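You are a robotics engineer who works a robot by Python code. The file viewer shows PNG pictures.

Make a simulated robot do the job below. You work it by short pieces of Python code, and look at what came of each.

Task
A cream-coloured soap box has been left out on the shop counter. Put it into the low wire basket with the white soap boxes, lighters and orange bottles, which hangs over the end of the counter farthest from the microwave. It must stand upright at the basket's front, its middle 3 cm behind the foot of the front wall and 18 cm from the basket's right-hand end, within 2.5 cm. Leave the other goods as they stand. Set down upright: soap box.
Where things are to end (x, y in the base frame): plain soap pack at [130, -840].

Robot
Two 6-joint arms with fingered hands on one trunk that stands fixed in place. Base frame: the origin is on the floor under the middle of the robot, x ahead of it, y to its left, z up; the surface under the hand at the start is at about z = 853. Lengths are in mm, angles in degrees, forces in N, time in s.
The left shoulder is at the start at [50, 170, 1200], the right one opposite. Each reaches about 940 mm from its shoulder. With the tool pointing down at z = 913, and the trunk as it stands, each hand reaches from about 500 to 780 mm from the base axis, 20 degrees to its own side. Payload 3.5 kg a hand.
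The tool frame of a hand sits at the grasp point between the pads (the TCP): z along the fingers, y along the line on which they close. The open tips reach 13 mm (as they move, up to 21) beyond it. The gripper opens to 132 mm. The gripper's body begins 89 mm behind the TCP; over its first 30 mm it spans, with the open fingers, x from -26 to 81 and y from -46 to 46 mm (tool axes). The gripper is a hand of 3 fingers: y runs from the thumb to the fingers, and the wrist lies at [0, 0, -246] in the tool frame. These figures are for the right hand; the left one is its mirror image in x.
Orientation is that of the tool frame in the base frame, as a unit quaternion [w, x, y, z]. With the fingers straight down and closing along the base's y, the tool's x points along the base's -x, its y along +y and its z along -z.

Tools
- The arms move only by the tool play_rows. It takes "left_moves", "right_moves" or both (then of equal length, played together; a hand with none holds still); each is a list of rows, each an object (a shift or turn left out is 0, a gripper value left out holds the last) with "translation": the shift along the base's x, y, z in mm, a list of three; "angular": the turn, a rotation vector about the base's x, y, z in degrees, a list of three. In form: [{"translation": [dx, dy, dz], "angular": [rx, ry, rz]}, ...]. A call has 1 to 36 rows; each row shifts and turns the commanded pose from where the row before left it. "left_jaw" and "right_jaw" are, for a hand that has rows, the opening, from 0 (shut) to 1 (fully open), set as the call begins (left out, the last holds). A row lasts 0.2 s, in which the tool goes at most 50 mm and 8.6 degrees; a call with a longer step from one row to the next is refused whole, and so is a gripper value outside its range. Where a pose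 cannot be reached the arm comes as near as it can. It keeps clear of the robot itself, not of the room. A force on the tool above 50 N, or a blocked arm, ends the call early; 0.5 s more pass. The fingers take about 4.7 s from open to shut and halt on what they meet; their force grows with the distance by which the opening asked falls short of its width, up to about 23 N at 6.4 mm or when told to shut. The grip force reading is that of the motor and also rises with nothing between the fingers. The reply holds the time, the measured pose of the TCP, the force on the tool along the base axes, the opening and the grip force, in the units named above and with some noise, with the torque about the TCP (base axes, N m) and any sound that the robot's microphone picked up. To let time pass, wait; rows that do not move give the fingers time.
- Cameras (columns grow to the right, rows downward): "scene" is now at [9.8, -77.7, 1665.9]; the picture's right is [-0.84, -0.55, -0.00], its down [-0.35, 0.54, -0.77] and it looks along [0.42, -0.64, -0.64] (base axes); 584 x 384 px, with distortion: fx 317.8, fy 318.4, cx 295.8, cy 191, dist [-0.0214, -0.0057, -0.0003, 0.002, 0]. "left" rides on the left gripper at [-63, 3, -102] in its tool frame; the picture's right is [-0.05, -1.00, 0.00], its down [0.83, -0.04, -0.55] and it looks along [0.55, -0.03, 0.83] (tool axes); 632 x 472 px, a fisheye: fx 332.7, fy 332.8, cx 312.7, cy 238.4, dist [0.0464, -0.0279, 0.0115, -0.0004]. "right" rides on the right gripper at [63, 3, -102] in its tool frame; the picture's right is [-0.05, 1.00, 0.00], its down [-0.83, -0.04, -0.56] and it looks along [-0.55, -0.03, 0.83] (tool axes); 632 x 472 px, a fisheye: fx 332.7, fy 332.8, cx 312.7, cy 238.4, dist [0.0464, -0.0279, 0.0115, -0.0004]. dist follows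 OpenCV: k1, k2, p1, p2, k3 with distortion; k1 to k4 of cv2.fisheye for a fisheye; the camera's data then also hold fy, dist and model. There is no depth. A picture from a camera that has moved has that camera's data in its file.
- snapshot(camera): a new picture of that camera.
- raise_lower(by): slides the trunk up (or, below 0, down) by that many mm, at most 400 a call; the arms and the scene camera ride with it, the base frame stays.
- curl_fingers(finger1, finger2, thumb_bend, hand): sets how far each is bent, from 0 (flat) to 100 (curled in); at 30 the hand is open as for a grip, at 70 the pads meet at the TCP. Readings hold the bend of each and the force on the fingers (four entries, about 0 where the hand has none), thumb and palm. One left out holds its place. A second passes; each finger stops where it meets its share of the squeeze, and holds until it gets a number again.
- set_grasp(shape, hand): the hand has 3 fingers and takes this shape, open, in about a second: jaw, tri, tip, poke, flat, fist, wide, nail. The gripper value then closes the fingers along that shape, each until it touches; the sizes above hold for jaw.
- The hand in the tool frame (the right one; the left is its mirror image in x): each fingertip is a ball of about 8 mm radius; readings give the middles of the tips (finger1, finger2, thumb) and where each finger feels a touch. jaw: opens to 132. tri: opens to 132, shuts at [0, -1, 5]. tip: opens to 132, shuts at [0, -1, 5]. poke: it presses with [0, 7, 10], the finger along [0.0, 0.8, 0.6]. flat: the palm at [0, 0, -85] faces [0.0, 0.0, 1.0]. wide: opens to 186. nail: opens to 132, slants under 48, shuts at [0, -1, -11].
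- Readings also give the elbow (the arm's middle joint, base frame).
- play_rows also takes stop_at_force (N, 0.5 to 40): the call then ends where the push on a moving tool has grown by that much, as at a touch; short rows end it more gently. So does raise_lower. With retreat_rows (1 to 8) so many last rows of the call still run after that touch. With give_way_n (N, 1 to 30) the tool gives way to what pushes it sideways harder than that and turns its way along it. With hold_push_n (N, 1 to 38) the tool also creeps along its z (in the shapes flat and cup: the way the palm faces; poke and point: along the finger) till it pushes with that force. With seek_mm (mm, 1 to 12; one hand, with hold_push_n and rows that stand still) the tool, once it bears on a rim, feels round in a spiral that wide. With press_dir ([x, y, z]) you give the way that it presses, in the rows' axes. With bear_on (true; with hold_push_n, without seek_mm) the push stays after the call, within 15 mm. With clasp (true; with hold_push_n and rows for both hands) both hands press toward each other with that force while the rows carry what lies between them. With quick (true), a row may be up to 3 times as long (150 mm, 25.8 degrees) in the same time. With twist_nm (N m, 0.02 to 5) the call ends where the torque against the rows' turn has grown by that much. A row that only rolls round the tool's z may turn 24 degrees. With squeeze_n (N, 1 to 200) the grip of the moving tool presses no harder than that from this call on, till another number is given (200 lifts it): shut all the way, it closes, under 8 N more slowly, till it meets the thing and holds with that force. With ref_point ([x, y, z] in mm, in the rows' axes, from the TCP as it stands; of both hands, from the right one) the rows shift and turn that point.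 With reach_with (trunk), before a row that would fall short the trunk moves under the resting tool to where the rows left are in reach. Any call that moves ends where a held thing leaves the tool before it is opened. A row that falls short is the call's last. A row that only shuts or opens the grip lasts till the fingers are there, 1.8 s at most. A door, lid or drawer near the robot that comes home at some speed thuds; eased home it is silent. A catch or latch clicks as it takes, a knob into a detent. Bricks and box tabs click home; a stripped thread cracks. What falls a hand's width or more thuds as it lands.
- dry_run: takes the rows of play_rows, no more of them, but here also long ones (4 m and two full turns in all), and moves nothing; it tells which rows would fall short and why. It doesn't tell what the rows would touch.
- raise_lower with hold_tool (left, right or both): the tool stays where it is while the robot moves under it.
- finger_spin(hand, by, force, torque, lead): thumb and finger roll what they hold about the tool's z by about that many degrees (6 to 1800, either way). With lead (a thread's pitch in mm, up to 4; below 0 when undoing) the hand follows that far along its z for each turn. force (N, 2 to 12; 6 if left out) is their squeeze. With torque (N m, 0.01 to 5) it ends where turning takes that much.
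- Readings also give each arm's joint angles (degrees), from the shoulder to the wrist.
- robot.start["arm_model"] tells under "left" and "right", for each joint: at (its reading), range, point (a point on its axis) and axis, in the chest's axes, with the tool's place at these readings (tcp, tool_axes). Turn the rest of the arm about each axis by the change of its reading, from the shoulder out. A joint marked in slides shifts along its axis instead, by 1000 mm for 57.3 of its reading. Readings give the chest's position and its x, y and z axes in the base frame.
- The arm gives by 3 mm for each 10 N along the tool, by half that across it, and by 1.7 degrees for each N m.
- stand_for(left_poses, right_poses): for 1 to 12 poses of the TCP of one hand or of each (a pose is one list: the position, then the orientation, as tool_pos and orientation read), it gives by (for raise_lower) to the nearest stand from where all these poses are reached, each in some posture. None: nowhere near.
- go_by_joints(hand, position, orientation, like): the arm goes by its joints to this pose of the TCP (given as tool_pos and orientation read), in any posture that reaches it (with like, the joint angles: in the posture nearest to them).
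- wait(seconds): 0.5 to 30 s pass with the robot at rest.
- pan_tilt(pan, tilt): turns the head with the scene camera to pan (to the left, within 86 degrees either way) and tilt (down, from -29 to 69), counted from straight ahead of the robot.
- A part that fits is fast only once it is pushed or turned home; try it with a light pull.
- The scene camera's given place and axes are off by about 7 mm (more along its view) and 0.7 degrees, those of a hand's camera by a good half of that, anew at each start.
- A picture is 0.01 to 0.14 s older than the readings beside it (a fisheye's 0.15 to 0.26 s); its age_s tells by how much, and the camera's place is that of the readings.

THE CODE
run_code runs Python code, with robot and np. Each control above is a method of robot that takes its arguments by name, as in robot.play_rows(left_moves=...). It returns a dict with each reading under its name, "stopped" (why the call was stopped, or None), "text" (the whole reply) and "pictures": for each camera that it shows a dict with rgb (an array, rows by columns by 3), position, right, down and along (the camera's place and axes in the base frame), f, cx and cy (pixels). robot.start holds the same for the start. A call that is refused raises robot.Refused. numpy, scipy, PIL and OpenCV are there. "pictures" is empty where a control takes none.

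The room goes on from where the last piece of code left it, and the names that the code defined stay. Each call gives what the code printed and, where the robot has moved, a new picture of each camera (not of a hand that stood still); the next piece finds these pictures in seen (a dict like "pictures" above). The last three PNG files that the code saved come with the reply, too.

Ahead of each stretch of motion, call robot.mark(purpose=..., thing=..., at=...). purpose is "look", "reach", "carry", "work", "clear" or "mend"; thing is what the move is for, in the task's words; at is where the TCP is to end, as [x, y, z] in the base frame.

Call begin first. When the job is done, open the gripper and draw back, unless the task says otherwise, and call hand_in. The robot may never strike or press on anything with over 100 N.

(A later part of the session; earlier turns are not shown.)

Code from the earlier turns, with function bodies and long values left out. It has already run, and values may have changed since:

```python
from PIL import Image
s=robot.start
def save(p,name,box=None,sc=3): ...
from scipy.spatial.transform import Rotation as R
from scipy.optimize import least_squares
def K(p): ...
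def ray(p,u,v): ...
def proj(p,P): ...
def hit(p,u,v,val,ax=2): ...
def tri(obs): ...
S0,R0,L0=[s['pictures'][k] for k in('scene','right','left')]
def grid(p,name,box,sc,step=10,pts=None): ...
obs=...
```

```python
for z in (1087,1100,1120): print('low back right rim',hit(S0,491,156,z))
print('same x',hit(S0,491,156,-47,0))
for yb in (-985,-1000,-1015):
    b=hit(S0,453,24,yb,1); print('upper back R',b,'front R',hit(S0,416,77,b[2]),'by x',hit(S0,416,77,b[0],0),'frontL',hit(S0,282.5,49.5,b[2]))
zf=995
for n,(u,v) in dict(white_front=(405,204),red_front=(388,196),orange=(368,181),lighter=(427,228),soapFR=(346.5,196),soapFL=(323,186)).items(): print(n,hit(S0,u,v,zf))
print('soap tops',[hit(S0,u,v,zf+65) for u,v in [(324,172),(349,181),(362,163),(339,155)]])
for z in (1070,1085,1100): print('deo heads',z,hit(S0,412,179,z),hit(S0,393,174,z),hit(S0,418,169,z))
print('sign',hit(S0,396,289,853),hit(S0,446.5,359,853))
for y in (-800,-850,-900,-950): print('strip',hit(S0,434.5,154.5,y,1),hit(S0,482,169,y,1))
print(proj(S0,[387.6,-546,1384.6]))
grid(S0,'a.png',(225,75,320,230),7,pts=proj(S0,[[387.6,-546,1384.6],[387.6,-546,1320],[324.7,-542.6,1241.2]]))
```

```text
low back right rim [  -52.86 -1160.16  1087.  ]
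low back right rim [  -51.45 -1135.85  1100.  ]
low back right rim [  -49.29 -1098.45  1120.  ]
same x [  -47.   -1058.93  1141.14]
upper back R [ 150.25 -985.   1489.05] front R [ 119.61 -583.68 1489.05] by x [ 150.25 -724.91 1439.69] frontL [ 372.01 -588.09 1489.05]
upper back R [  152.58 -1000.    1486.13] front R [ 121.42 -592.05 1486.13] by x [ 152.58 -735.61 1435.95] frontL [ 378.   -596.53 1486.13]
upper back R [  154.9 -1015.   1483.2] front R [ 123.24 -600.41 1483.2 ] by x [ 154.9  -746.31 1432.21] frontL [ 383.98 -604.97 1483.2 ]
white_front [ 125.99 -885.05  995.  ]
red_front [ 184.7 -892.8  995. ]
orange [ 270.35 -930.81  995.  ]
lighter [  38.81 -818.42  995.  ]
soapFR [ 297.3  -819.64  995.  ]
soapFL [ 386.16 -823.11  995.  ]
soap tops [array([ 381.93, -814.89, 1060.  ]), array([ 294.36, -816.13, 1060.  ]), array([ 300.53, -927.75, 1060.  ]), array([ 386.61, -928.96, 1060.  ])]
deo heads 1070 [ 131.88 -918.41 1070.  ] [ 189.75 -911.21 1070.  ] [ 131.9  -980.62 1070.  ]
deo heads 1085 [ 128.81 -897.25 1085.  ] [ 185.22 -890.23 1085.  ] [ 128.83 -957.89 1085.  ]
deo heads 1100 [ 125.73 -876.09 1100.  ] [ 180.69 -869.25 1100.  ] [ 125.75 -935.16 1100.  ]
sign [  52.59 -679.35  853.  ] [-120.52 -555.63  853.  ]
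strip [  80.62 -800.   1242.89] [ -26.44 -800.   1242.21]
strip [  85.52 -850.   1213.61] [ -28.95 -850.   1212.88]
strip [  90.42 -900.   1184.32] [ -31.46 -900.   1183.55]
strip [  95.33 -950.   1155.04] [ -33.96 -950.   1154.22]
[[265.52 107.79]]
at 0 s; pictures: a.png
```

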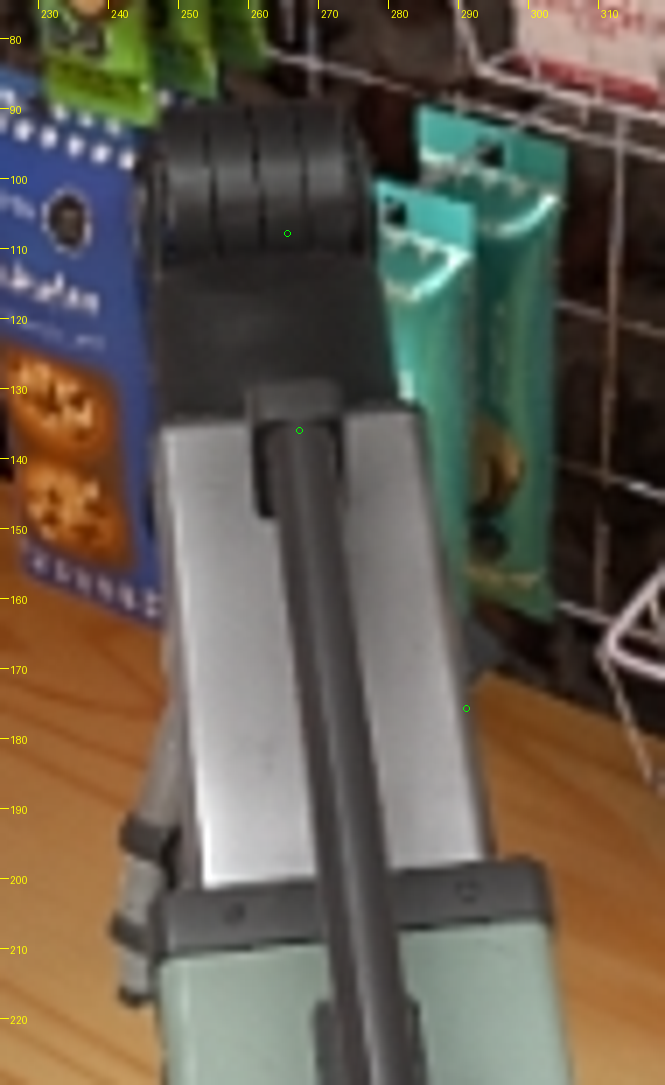

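```python
def Q(q): return R.from_quat([q[1],q[2],q[3],q[0]])
def toq(r):
    q=r.as_quat(); return [q[3],q[0],q[1],q[2]]
DOWN=Q([0,0,1,0])
def ori(tilt,yaw): return R.from_euler('z',yaw,degrees=True)*R.from_euler('y',-tilt,degrees=True)*DOWN
cmd={'p':np.array(s['right_tool_pos'],float),'r':Q(s['right_orientation'])}
def rows_from(poses):
    p,r=cmd['p'],cmd['r']; out=[]
    for P,Rr in poses:
        out.append({'translation':[float(x) for x in (P-p)],'angular':[float(x) for x in (Rr*r.inv()).as_rotvec(degrees=True)]}); p,r=P,Rr
    return out
def ease(n): 
    t=np.arange(1,n+1)/n; return t*t*(3-2*t)
def bez(pts,t):
    pts=[np.array(p,float) for p in pts]
    while len(pts)>1: pts=[a+(b-a)*t for a,b in zip(pts,pts[1:])]
    return pts[0]
def path(ctrl,r1,n):
    r0=cmd['r']; rv=(r1*r0.inv()).as_rotvec()
    return [(bez([cmd['p']]+list(ctrl),t),R.from_rotvec(rv*t)*r0) for t in ease(n)]
def show(o):
    print('stopped',o['stopped'])
    for k in o:
        if k.startswith('right_') or k in('clock','chest position'): print(k,o[k])
def play(poses,**kw):
    o=robot.play_rows(right_moves=rows_from(poses),**kw)
    if o['stopped'] is None: cmd['p'],cmd['r']=poses[-1]
    else: cmd['p'],cmd['r']=np.array(o['right_tool_pos'],float),Q(o['right_orientation'])
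    show(o); return o
TILT=18
pre=np.array([507,-391,972.])
ps=path([[480,-400,1070],pre],ori(TILT,0),12)
test=ps+[(np.array([528,-391,906.]),ori(TILT,0)),(np.array([500,-420,1100.]),ori(TILT,-10)),(np.array([130,-700,1180.]),ori(28,-90)),(np.array([130,-810,1165.]),ori(28,-90)),(np.array([130,-838,1049.]),ori(TILT,-90))]
print(robot.dry_run(right_moves=rows_from(test))['text'])
```

```text
right hand would fall short: row 15 (row 15: joint 3 at its end (1 is at the shoulder); short by 342.0 mm and 58.0 degrees; another posture of the arm reaches the last pose; with reach_with the robot looks for a place from which the rows are in reach)
right fingertips at the last pose, as now bent (base frame): [[204.0, -828.0, 1043.0], [204.0, -851.0, 1050.0], [55.0, -839.0, 1048.0]]
at 0 s; pictures: scene
```

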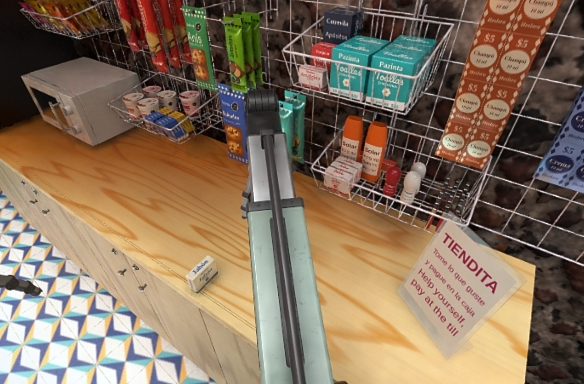

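```python
test=ps+[(np.array([528,-391,906.]),ori(TILT,0)),(np.array([520,-420,1050.]),ori(TILT,-5)),(np.array([430,-555,1140.]),ori(20,-35)),(np.array([300,-660,1175.]),ori(24,-65)),(np.array([140,-730,1175.]),ori(28,-90)),(np.array([130,-810,1165.]),ori(28,-90)),(np.array([130,-838,1049.]),ori(TILT,-90))]
t=robot.dry_run(right_moves=rows_from(test))['text']; print(t)
if 'fall short' not in t or 'no row' in t.lower():
    robot.mark(purpose='reach',thing='soap box',at=[528,-391,906])
    o=play(ps,right_jaw=0.87)
```

```text
every row is in reach
right fingertips at the last pose, as now bent (base frame): [[204.0, -828.0, 1043.0], [204.0, -851.0, 1050.0], [55.0, -839.0, 1048.0]]
stopped None
clock 3.6
right_tool_pos [506.3, -390.4, 974.3]
right_orientation [0.152, 0.001, 0.988, -0.001]
right_wrist_force [-0.4, 0.5, 0.7]
right_ft_torque [-0.01, -0.01, -0.03]
right_opening 113.6
right_grip_force 0.0
right_shape jaw
right_bend [35.0, 35.0, 36.0]
right_finger forces [0.0, 0.0, 0.0, 0.0, 0.0, 0.0]
right_fingertips [[12.3, 64.5, 5.8], [-12.0, 64.7, 5.0], [0.4, -65.9, 4.0]]
right_joint angles [29.8, 91.3, 0.0, 1.1, 8.7, -76.0, -120.6]
right_elbow [344.0, -339.0, 1208.0]
chest position [0.4, -0.8, 1198.9]
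at 4 s; pictures: scene, right
```

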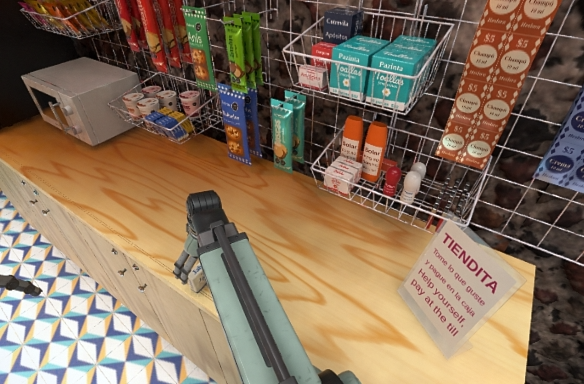

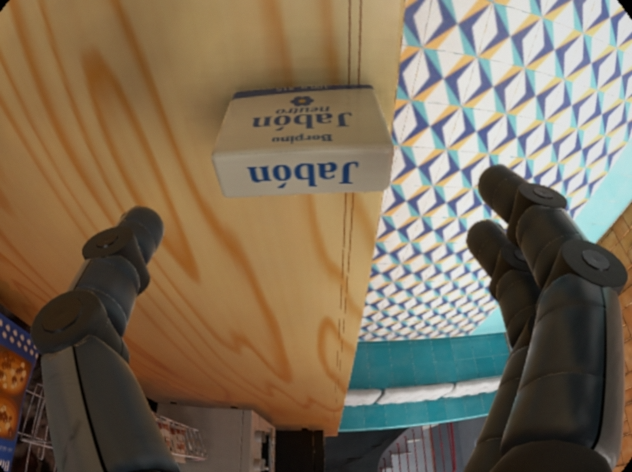

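```python
R1=seen['right']; S1=seen['scene']
print({k:v for k,v in R1.items() if k!='rgb'})
T=np.array(o['right_tool_pos']); Rr=Q(o['right_orientation'])
tips=T+Rr.apply(o['right_fingertips']); print(tips, proj(R1,tips))
grid(R1,'a.png',(200,70,410,210),7)
grid(R1,'b.png',(100,140,540,280),3,20,pts=proj(R1,tips))
```

```text
{'position': array([ 414.8, -385.7, 1055. ]), 'right': array([0.05, 1.  , 0.01]), 'down': array([ 0.62, -0.04,  0.78]), 'along': array([ 0.78, -0.03, -0.62]), 'f': 332.7, 'cx': 312.7, 'cy': 238.4, 'fy': 332.8, 'dist': array([ 0.05, -0.03,  0.01, -0.  ]), 'model': 'fisheye', 'age_s': 0.188}
[[ 496.46 -325.89  964.96]
 [ 519.4  -325.73  973.03]
 [ 506.97 -456.31  970.48]] [[475.31 181.2 ]
 [465.63 234.92]
 [149.9  225.1 ]]
at 4 s; pictures: a.png, b.png
```

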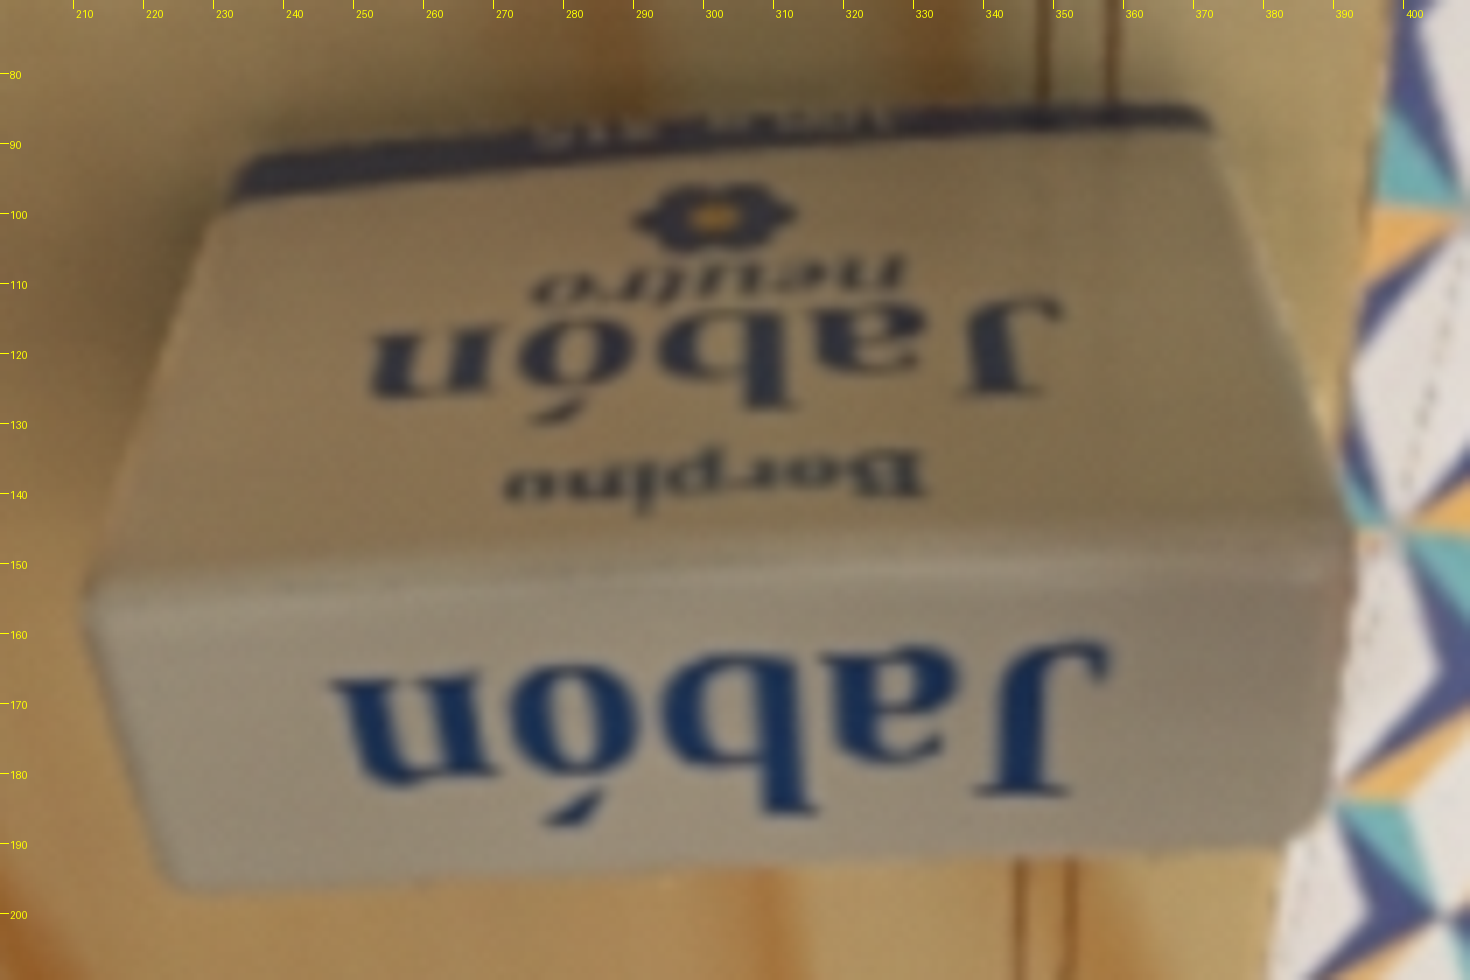

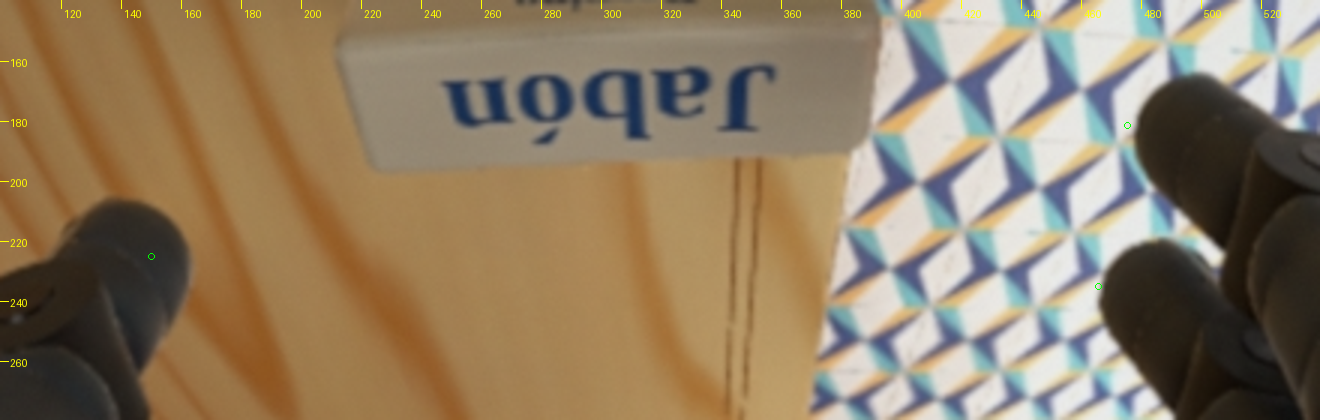

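```python
o2=robot.snapshot(camera='right'); print(o2['text'])
R2=o2['pictures']['right']
print(R2['position'],R2['along'],R1['along'])
if 'right_fingertips' in o2:
    T=np.array(o2['right_tool_pos']); Rr=Q(o2['right_orientation']); tips=T+Rr.apply(o2['right_fingertips'])
grid(R2,'a.png',(200,70,410,210),7)
grid(R2,'b.png',(100,140,540,280),3,20,pts=proj(R2,tips))
```

```text
taken
[ 414.8 -385.7 1055. ] [ 0.78 -0.03 -0.62] [ 0.78 -0.03 -0.62]
at 4 s; pictures: a.png, b.png
```

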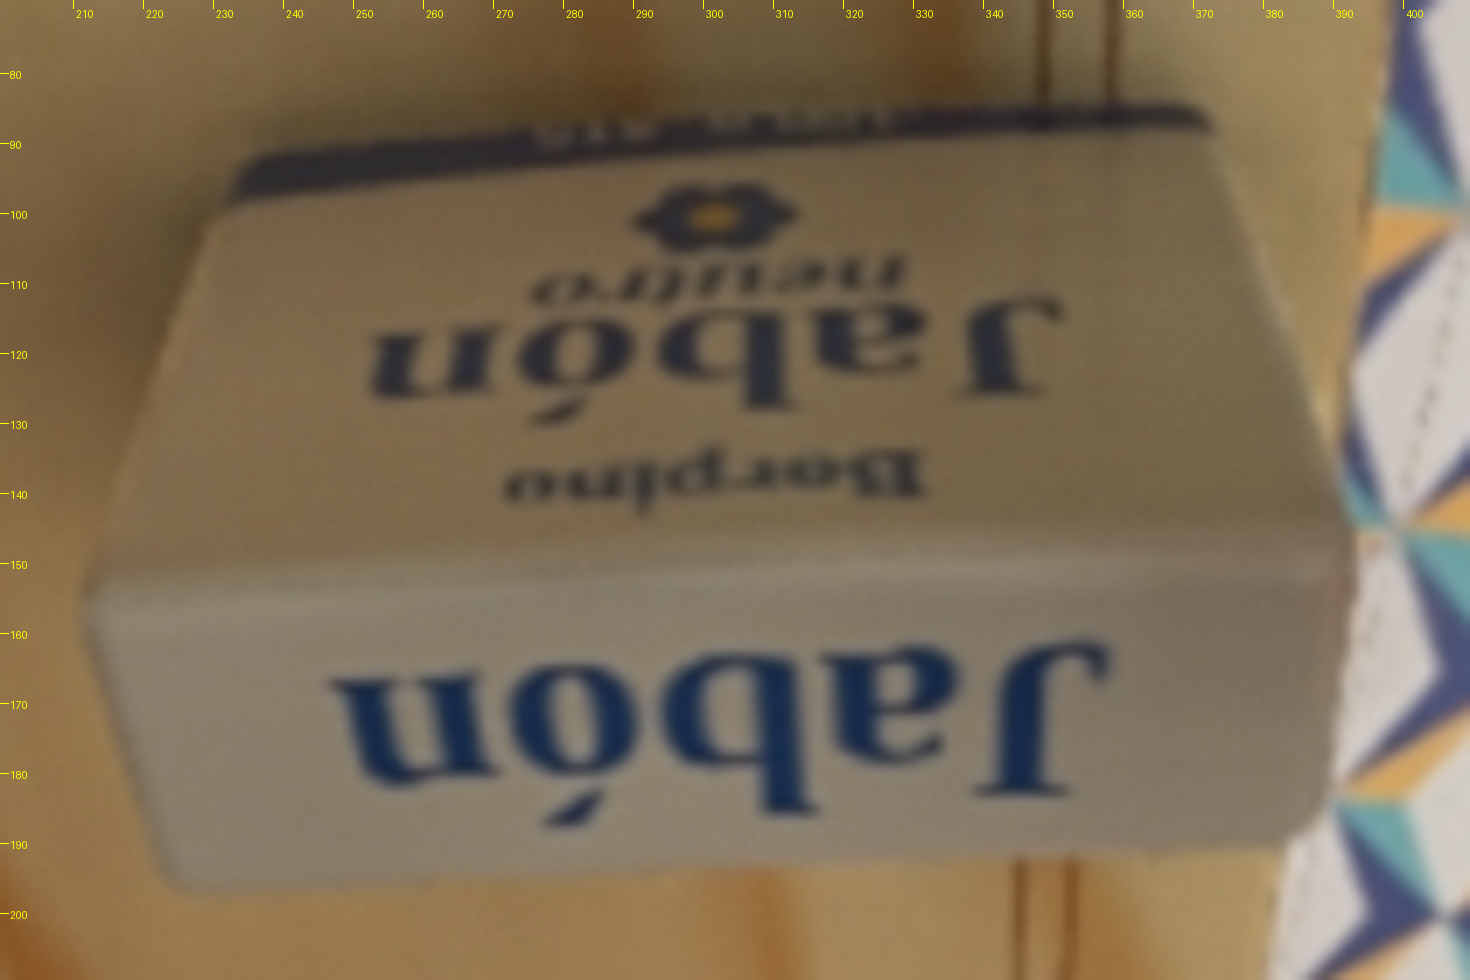

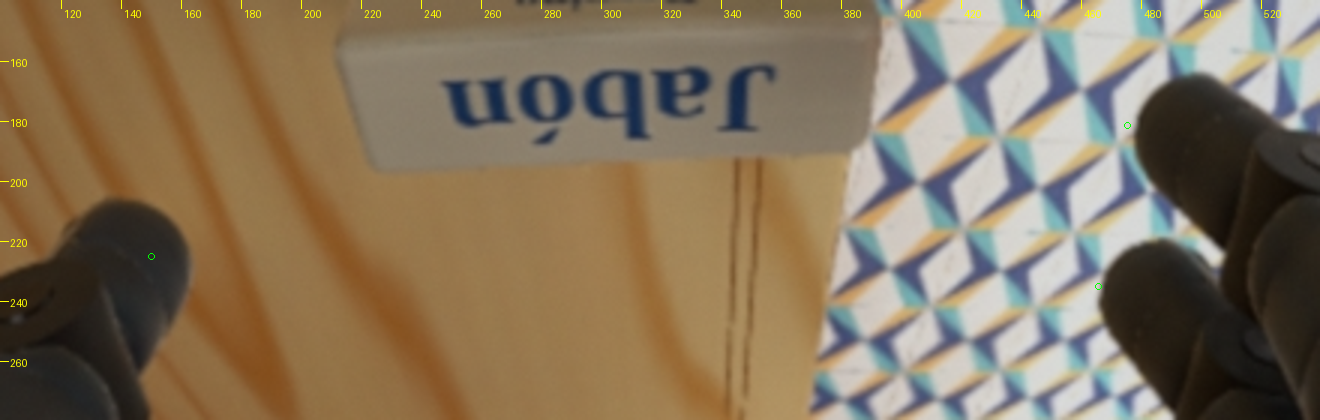

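```python
T0=np.array(s['right_tool_pos']); Rr0=Q(s['right_orientation']); tips0=T0+Rr0.apply(s['right_fingertips'])
print(proj(R0,tips0))
def bright(p,g=0.6):
    q=dict(p); q['rgb']=(255*(np.asarray(p['rgb'])/255.)**g).astype(np.uint8); return q
def two(p,b1,b2,name):
    grid(bright(p),'t1.png',b1,7); grid(bright(p),'t2.png',b2,7)
    a,b=Image.open('t1.png'),Image.open('t2.png'); c=Image.new('RGB',(a.width+b.width,max(a.height,b.height))); c.paste(a,(0,0)); c.paste(b,(a.width,0)); 
    import os; os.remove('t1.png'); os.remove('t2.png'); c.save(name)
two(R0,(70,170,170,290),(470,155,570,275),'a.png')
two(R2,(90,170,190,290),(450,155,550,275),'b.png')
```

```text
[[494.14 183.01]
 [485.27 232.99]
 [132.4  227.9 ]]
at 4 s; pictures: a.png, b.png
```

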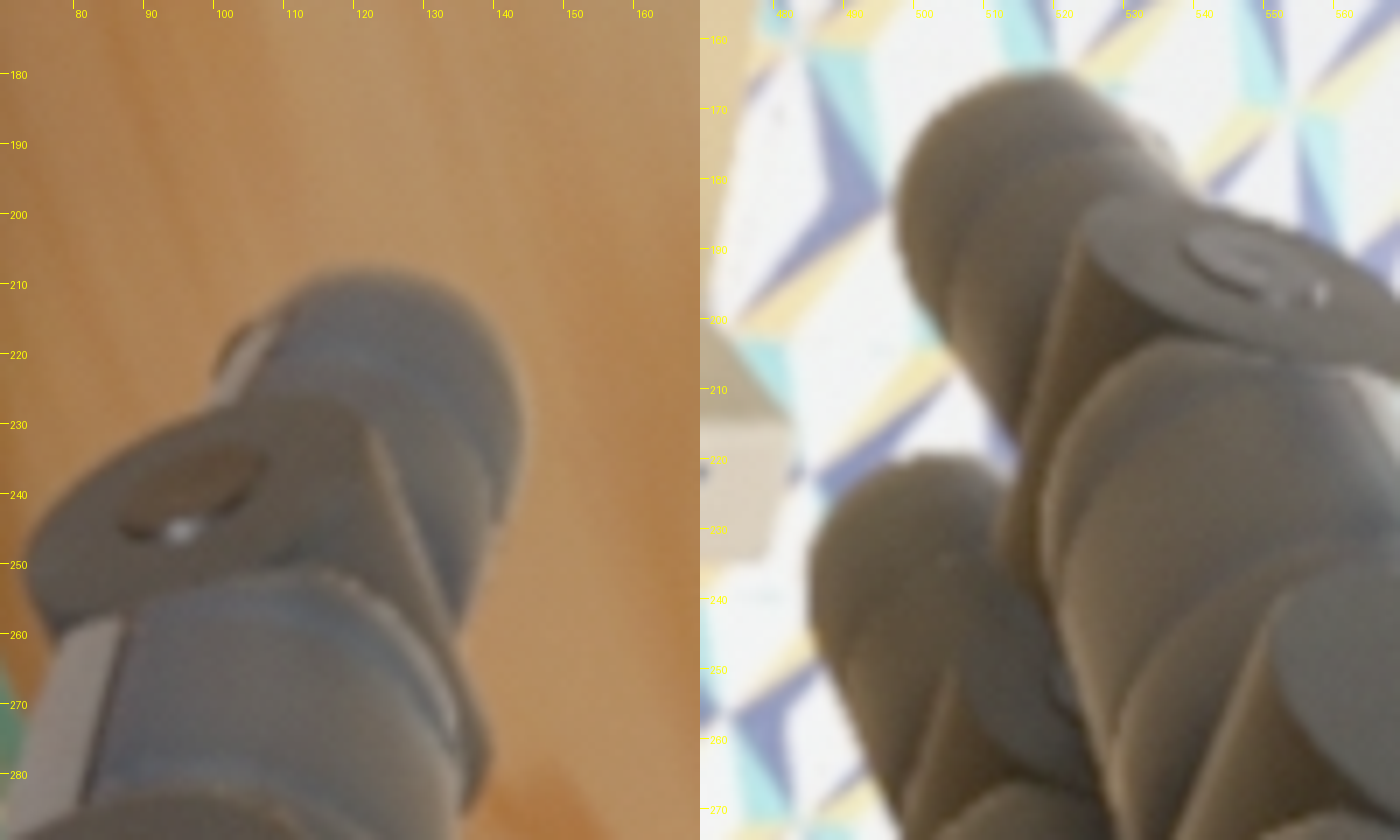

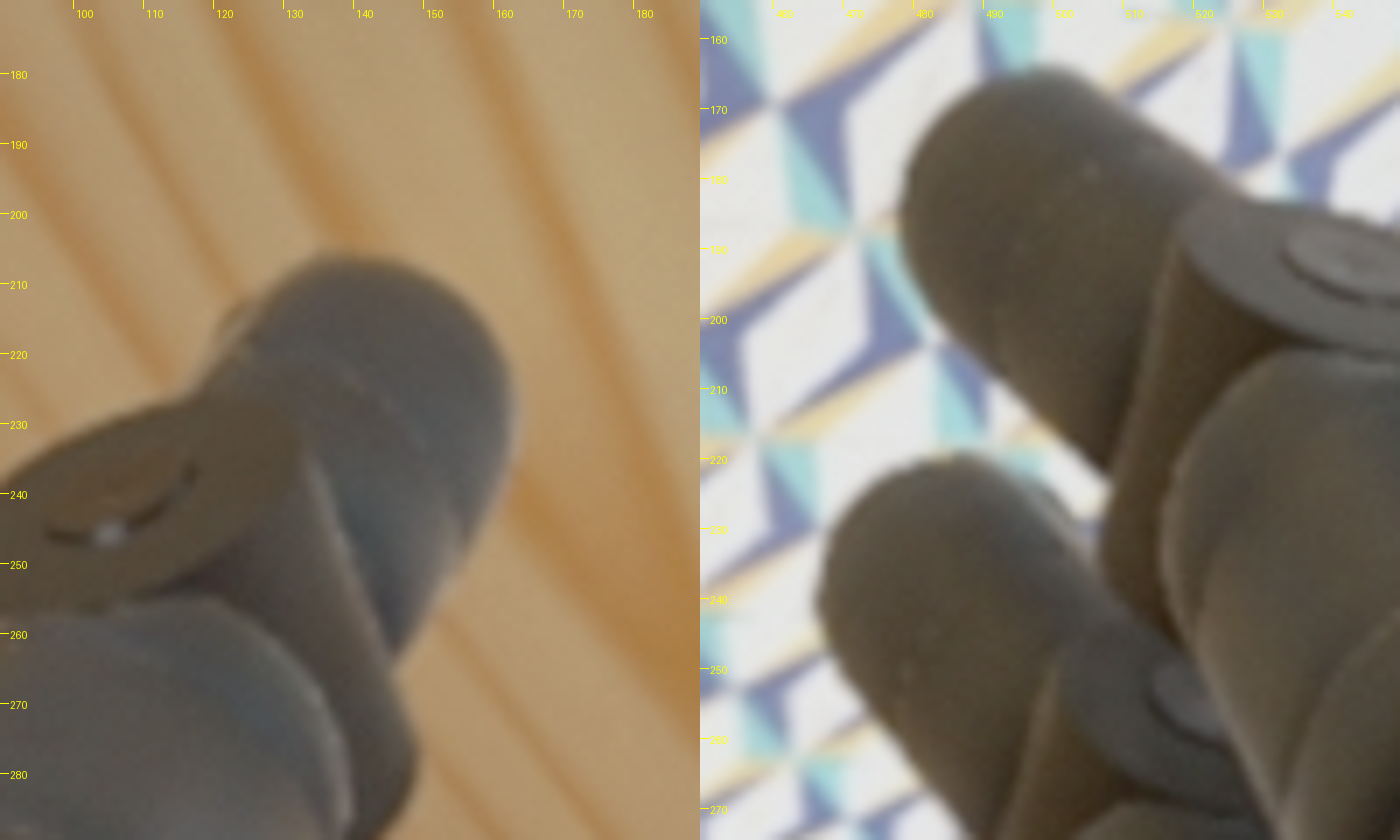

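```python
def adj(p,d):
    q=dict(p); M=np.array([p['right'],p['down'],p['along']],float).T
    q['position']=np.array(p['position'])+M@d[:3]
    M2=M@R.from_rotvec(np.radians(d[3:6])).as_matrix()
    q['right'],q['down'],q['along']=M2.T; return q
T1=np.array(o['right_tool_pos']); tips1=T1+Q(o['right_orientation']).apply(o['right_fingertips'])
bobs={k:[(('S' if p is S0 else 'R' if p is R0 else 'L'),p,u,v) for p,u,v in ob] for k,ob in obs.items()}
for k,uv in dict(A=(394.5,147.5),B=(388.5,190),C=(223.5,197.5),D=(210,154.5),a=(369.5,84),d=(234,92)).items(): bobs[k].append(('R',R2,*uv))
sg=dict(A=(-1,1,1),B=(1,1,1),C=(1,-1,1),D=(-1,-1,1),a=(-1,1,0),d=(-1,-1,0))
def res_box(x):
    d=dict(R=x[0:6],S=x[6:12],L=x[12:18]); bx,by,bz,yaw,w,l,h=x[18:25]; r=[]
    r+=list(d['R']/[3,3,6,.35,.35,.35])+list(d['L']/[3,3,6,.35,.35,.35])+list(d['S']/[5,5,10,.6,.6,.6])
    r+=list((proj(adj(R0,d['R']),tips0)-[(517.5,185),(504,238.5),(123.5,229)]).ravel()/2.5)
    r+=list((proj(adj(R2,d['R']),tips1)-[(499,185),(485.5,239),(142,227)]).ravel()/2.5)
    for k,ob in bobs.items():
        P=np.array([bx,by,bz])+R.from_euler('z',yaw,degrees=True).apply(np.array(sg[k])*[w/2,l/2,h])
        for c,p,u,v in ob: r+=list((proj(adj(p,d[c]),P)[0]-[u,v])/(1.2 if p is R2 else .7))
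    r.append((bz-853.5)/3)
    return np.array(r)
x0=np.r_[np.zeros(18),531,-391,853,0,28,86,65]
f=least_squares(res_box,x0); X=f.x
print(X[:6],X[6:12],X[12:18],X[18:],f.cost); print(np.sqrt(np.diag(np.linalg.inv(f.jac.T@f.jac)))); print(f.fun)
```

```text
[-3.82 -2.06 11.75 -0.11  0.34 -0.08] [ 2.52  1.3   4.21 -0.25  0.53 -0.26] [ 0.1   2.71  4.95 -0.1  -0.13  0.21] [ 527.65 -397.36  854.24   -0.28   28.15   85.95   66.4 ] 16.865494244449266
[0.61 0.5  0.76 0.17 0.15 0.18 4.51 4.47 8.27 0.3  0.3  0.49 2.52 2.25
 3.58 0.29 0.28 0.27 1.08 0.59 1.51 0.33 0.49 0.62 0.84]
[-1.27 -0.69  1.96 -0.32  0.98 -0.23  0.03  0.9   0.82 -0.29 -0.37  0.6
  0.5   0.26  0.42 -0.42  0.88 -0.43 -0.26 -0.34  0.48 -0.42  0.01  0.96
 -0.59 -1.2  -0.2   0.23  0.15  0.59  0.52 -0.4   1.44 -0.06 -0.44  0.01
 -0.82 -0.95 -0.09 -0.2   0.29  0.99  0.45  1.01 -1.47  0.08 -0.28  0.41
 -0.51 -0.53 -0.14 -0.08  0.48 -0.23  0.16  0.41 -0.56  1.1  -0.3  -0.14
  0.66  0.62  0.16  0.39 -0.12 -0.15  0.33 -0.65  1.99  0.41 -0.31 -0.5
 -0.28 -0.96 -0.55 -0.23  0.25]
at 4 s; pictures: none, as the robot has not moved
```

```python
dR,dS,dL=X[:6].copy(),X[6:12].copy(),X[12:18].copy()
G=np.array([526.6,-397.2,899.])
robot.mark(purpose='reach',thing='soap box',at=[526.3,-397,901])
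o=play(path([[518,-397.2,940],G],ori(TILT,-0.2),7))
```

```text
stopped None
clock 5.4
right_tool_pos [526.0, -396.8, 902.1]
right_orientation [0.152, 0.001, 0.988, 0.0]
right_wrist_force [0.3, 0.3, -0.1]
right_ft_torque [0.02, 0.01, 0.01]
right_opening 113.6
right_grip_force 0.1
right_shape jaw
right_bend [35.0, 35.0, 36.0]
right_finger forces [0.0, 0.0, 0.0, 0.0, 0.0, 0.0]
right_fingertips [[12.3, 64.5, 5.8], [-12.0, 64.7, 5.0], [0.4, -65.9, 4.0]]
right_joint angles [29.3, 82.2, 0.0, 2.6, 9.1, -66.9, -121.6]
right_elbow [365.7, -346.8, 1150.0]
chest position [0.4, -0.8, 1198.9]
at 5 s; pictures: scene, right
```

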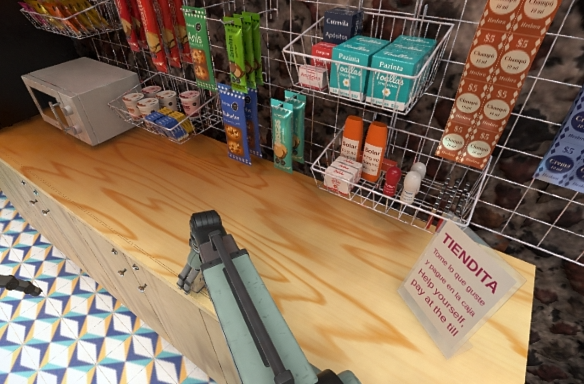

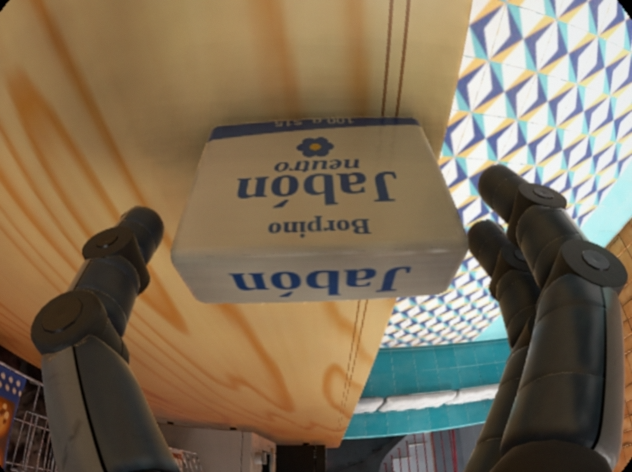

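```python
R3=seen['right']
def boxpts(x):
    bx,by,bz,yaw,w,l,h=x[18:25]
    return np.array([np.array([bx,by,bz])+R.from_euler('z',yaw,degrees=True).apply(np.array(sg[k])*[w/2,l/2,h]) for k in sg])
pp=proj(adj(R3,dR),boxpts(X)); print(pp)
grid(R3,'a.png',(150,100,490,320),4,20,pts=pp)
print(np.array(o['right_tool_pos'])+Q(o['right_orientation']).apply(o['right_fingertips']))
```

```text
[[476.56 247.09]
 [448.43 296.4 ]
 [199.25 305.72]
 [168.21 258.89]
 [420.78 117.95]
 [212.28 126.45]]
[[ 516.14 -332.28  892.89]
 [ 539.08 -332.13  900.96]
 [ 526.69 -462.7   898.14]]
at 5 s; pictures: a.png
```

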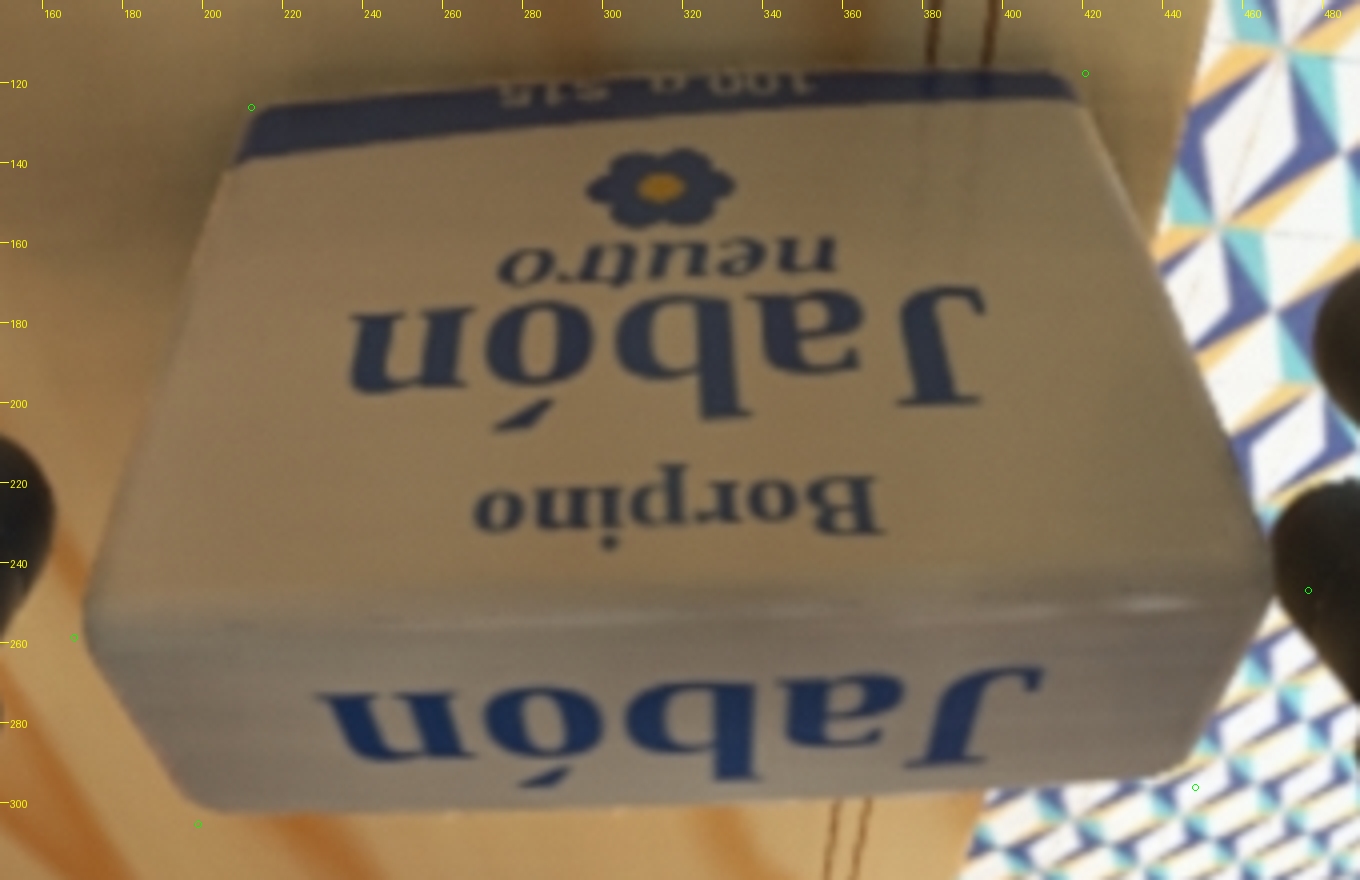

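```python
def hold(n): return [(cmd['p'].copy(),cmd['r'])]*n
o=play(hold(1),right_jaw=0.0,squeeze_n=12)
print(o['text'])
```

```text
stopped None
clock 8.2
right_tool_pos [525.9, -396.5, 902.3]
right_orientation [0.152, 0.001, 0.988, 0.0]
right_wrist_force [-0.8, -0.1, -0.2]
right_mean force [0.03, 0.13, 0.01]
right_ft_torque [0.09, 0.0, 0.0]
right_opening 76.7
right_grip_force 12.5
right_shape jaw
right_bend [49.0, 49.0, 44.0]
right_finger forces [6.8, 6.8, 0.0, 0.1, 13.6, 0.1]
right_fingertips [[12.0, 43.1, 5.6], [-12.2, 42.6, 4.9], [0.1, -57.1, 3.6]]
right_touch [[11.6, 36.9, 4.7], [-11.6, 36.9, 5.0], [0.7, -49.8, -17.2]]
right_joint angles [29.3, 82.2, 0.0, 2.6, 9.2, -66.9, -121.7]
right_elbow [364.9, -345.9, 1152.0]
chest position [0.4, -0.8, 1198.9]
clock: 8.2
left_tool_pos: [598.8, -14.2, 1138.3]
left_orientation: [0.001, 0.0, 1.0, 0.001]
left_wrist_force: [0.2, 0.8, -0.1]
left_mean force: [0.06, 0.05, -0.04]
left_ft_torque: [-0.04, -0.02, 0.0]
left_opening: 131.8
left_grip_force: 0.1
left_shape: jaw
left_bend: [30.0, 30.0, 30.0]
left_finger forces: [0.0, 0.0, 0.1, 0.0, 0.0, 0.1]
left_fingertips: [[-12.1, 73.9, 5.0], [11.1, 74.4, 4.5], [-0.1, -74.8, 4.3]]
left_joint angles: [-18.6, 107.7, 0.0, 10.7, -0.1, -107.7, 108.6]
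left_elbow: [506.5, 16.4, 1356.7]
right_tool_pos: [525.9, -396.5, 902.3]
right_orientation: [0.152, 0.001, 0.988, 0.0]
right_wrist_force: [-0.8, -0.1, -0.2]
right_mean force: [0.03, 0.13, 0.01]
right_ft_torque: [0.09, 0.0, 0.0]
right_opening: 76.7
right_grip_force: 12.5
right_shape: jaw
right_bend: [49.0, 49.0, 44.0]
right_finger forces: [6.8, 6.8, 0.0, 0.1, 13.6, 0.1]
right_fingertips: [[12.0, 43.1, 5.6], [-12.2, 42.6, 4.9], [0.1, -57.1, 3.6]]
right_touch: [[11.6, 36.9, 4.7], [-11.6, 36.9, 5.0], [0.7, -49.8, -17.2]]
right_joint angles: [29.3, 82.2, 0.0, 2.6, 9.2, -66.9, -121.7]
right_elbow: [364.9, -345.9, 1152.0]
right joints allow a turn about the tool's z of: [290.0, -50.0]
trunk travel left (down, up): [-685.0, 25.0]
chest position: [0.4, -0.8, 1198.9]
chest axes: [[1.0, 0.0, -0.0001], [0.0, 1.0, 0.0005], [0.0001, -0.0005, 1.0]]
head pan, tilt: [-56.9, 39.8]
at 8 s; pictures: scene, right
```

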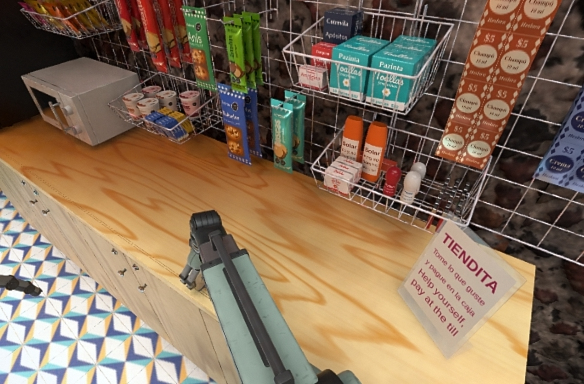

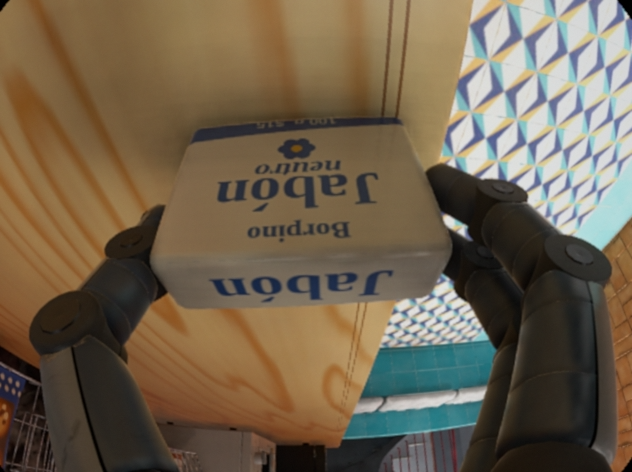

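```python
R4=seen['right']; o_grip=o
ps=path([[522,-397,1060],[510,-540,1170],[340,-665,1172],[210,-695,1170]],ori(TILT,-78),24)
t=robot.dry_run(right_moves=rows_from(ps))['text']; print(t)
print(max(np.linalg.norm(r['translation']) for r in rows_from(ps)))
if 'fall short' not in t:
    robot.mark(purpose='carry',thing='soap box',at=[137,-840,1043])
    o=play(ps)
```

```text
every row is in reach
right fingertips at the last pose, as now bent (base frame): [[251.0, -676.0, 1164.0], [255.0, -698.0, 1172.0], [155.0, -708.0, 1169.0]]
37.38301330537856
stopped stopped in row 10 (right hand): the held thing left the tool; the commanded pose is now the measured one
clock 10.6
right_tool_pos [493.1, -474.3, 1083.3]
right_orientation [0.15, 0.232, 0.961, -0.034]
right_wrist_force [0.5, -0.1, -0.8]
right_ft_torque [-0.02, 0.02, 0.08]
right_opening 41.5
right_grip_force 0.0
right_shape jaw
right_bend [61.0, 60.0, 54.0]
right_finger forces [0.1, 0.0, 0.0, 0.0, 0.0, 0.1]
right_fingertips [[12.0, 24.1, 4.9], [-12.3, 23.5, 4.7], [0.2, -35.2, 4.4]]
right_joint angles [35.8, 104.3, 0.0, 3.3, 2.9, -86.7, -98.4]
right_elbow [346.1, -386.8, 1295.3]
chest position [0.4, -0.8, 1198.8]
at 11 s; pictures: scene, right
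```

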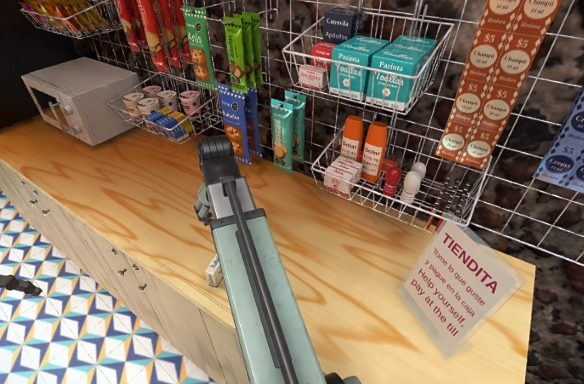

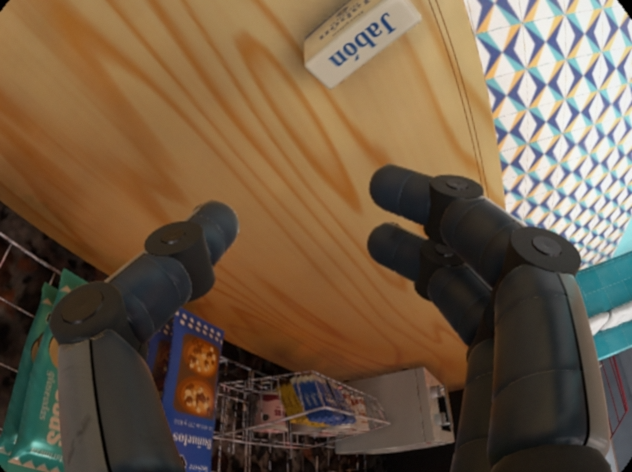

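```python
print(o['text'])
R5=robot.snapshot(camera='right')['pictures']['right']; L5=robot.snapshot(camera='left')['pictures']['left']; S5=seen['scene']
grid(R5,'a.png',(285,0,440,100),9)
grid(L5,'b.png',(530,160,632,250),10)
grid(bright(R4),'c.png',(20,90,632,400),3,20)
```

```text
clock: 10.6
left_tool_pos: [598.8, -14.2, 1138.3]
left_orientation: [0.001, 0.0, 1.0, 0.001]
left_wrist_force: [-0.2, 0.4, -0.2]
left_ft_torque: [-0.01, 0.01, -0.01]
left_opening: 131.8
left_grip_force: 0.0
left_shape: jaw
left_bend: [30.0, 30.0, 30.0]
left_finger forces: [0.0, 0.0, 0.0, 0.1, 0.0, 0.1]
left_fingertips: [[-12.1, 73.9, 5.0], [11.1, 74.4, 4.5], [-0.1, -74.8, 4.3]]
left_joint angles: [-18.6, 107.7, 0.0, 10.7, 0.0, -107.7, 108.6]
left_elbow: [506.5, 16.4, 1356.7]
right_tool_pos: [493.1, -474.3, 1083.3]
right_orientation: [0.15, 0.232, 0.961, -0.034]
right_wrist_force: [0.5, -0.1, -0.8]
right_ft_torque: [-0.02, 0.02, 0.08]
right_opening: 41.5
right_grip_force: 0.0
right_shape: jaw
right_bend: [61.0, 60.0, 54.0]
right_finger forces: [0.1, 0.0, 0.0, 0.0, 0.0, 0.1]
right_fingertips: [[12.0, 24.1, 4.9], [-12.3, 23.5, 4.7], [0.2, -35.2, 4.4]]
right_joint angles: [35.8, 104.3, 0.0, 3.3, 2.9, -86.7, -98.4]
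right_elbow: [346.1, -386.8, 1295.3]
right joints allow a turn about the tool's z of: [270.0, -70.0]
trunk travel left (down, up): [-685.0, 25.0]
chest position: [0.4, -0.8, 1198.8]
chest axes: [[1.0, 0.0001, -0.0001], [-0.0001, 1.0, 0.0005], [0.0001, -0.0005, 1.0]]
head pan, tilt: [-56.9, 39.8]
heard: thud
stopped in row 10 (right hand): the held thing left the tool; the commanded pose is now the measured one
at 12 s; pictures: a.png, b.png, c.png
```

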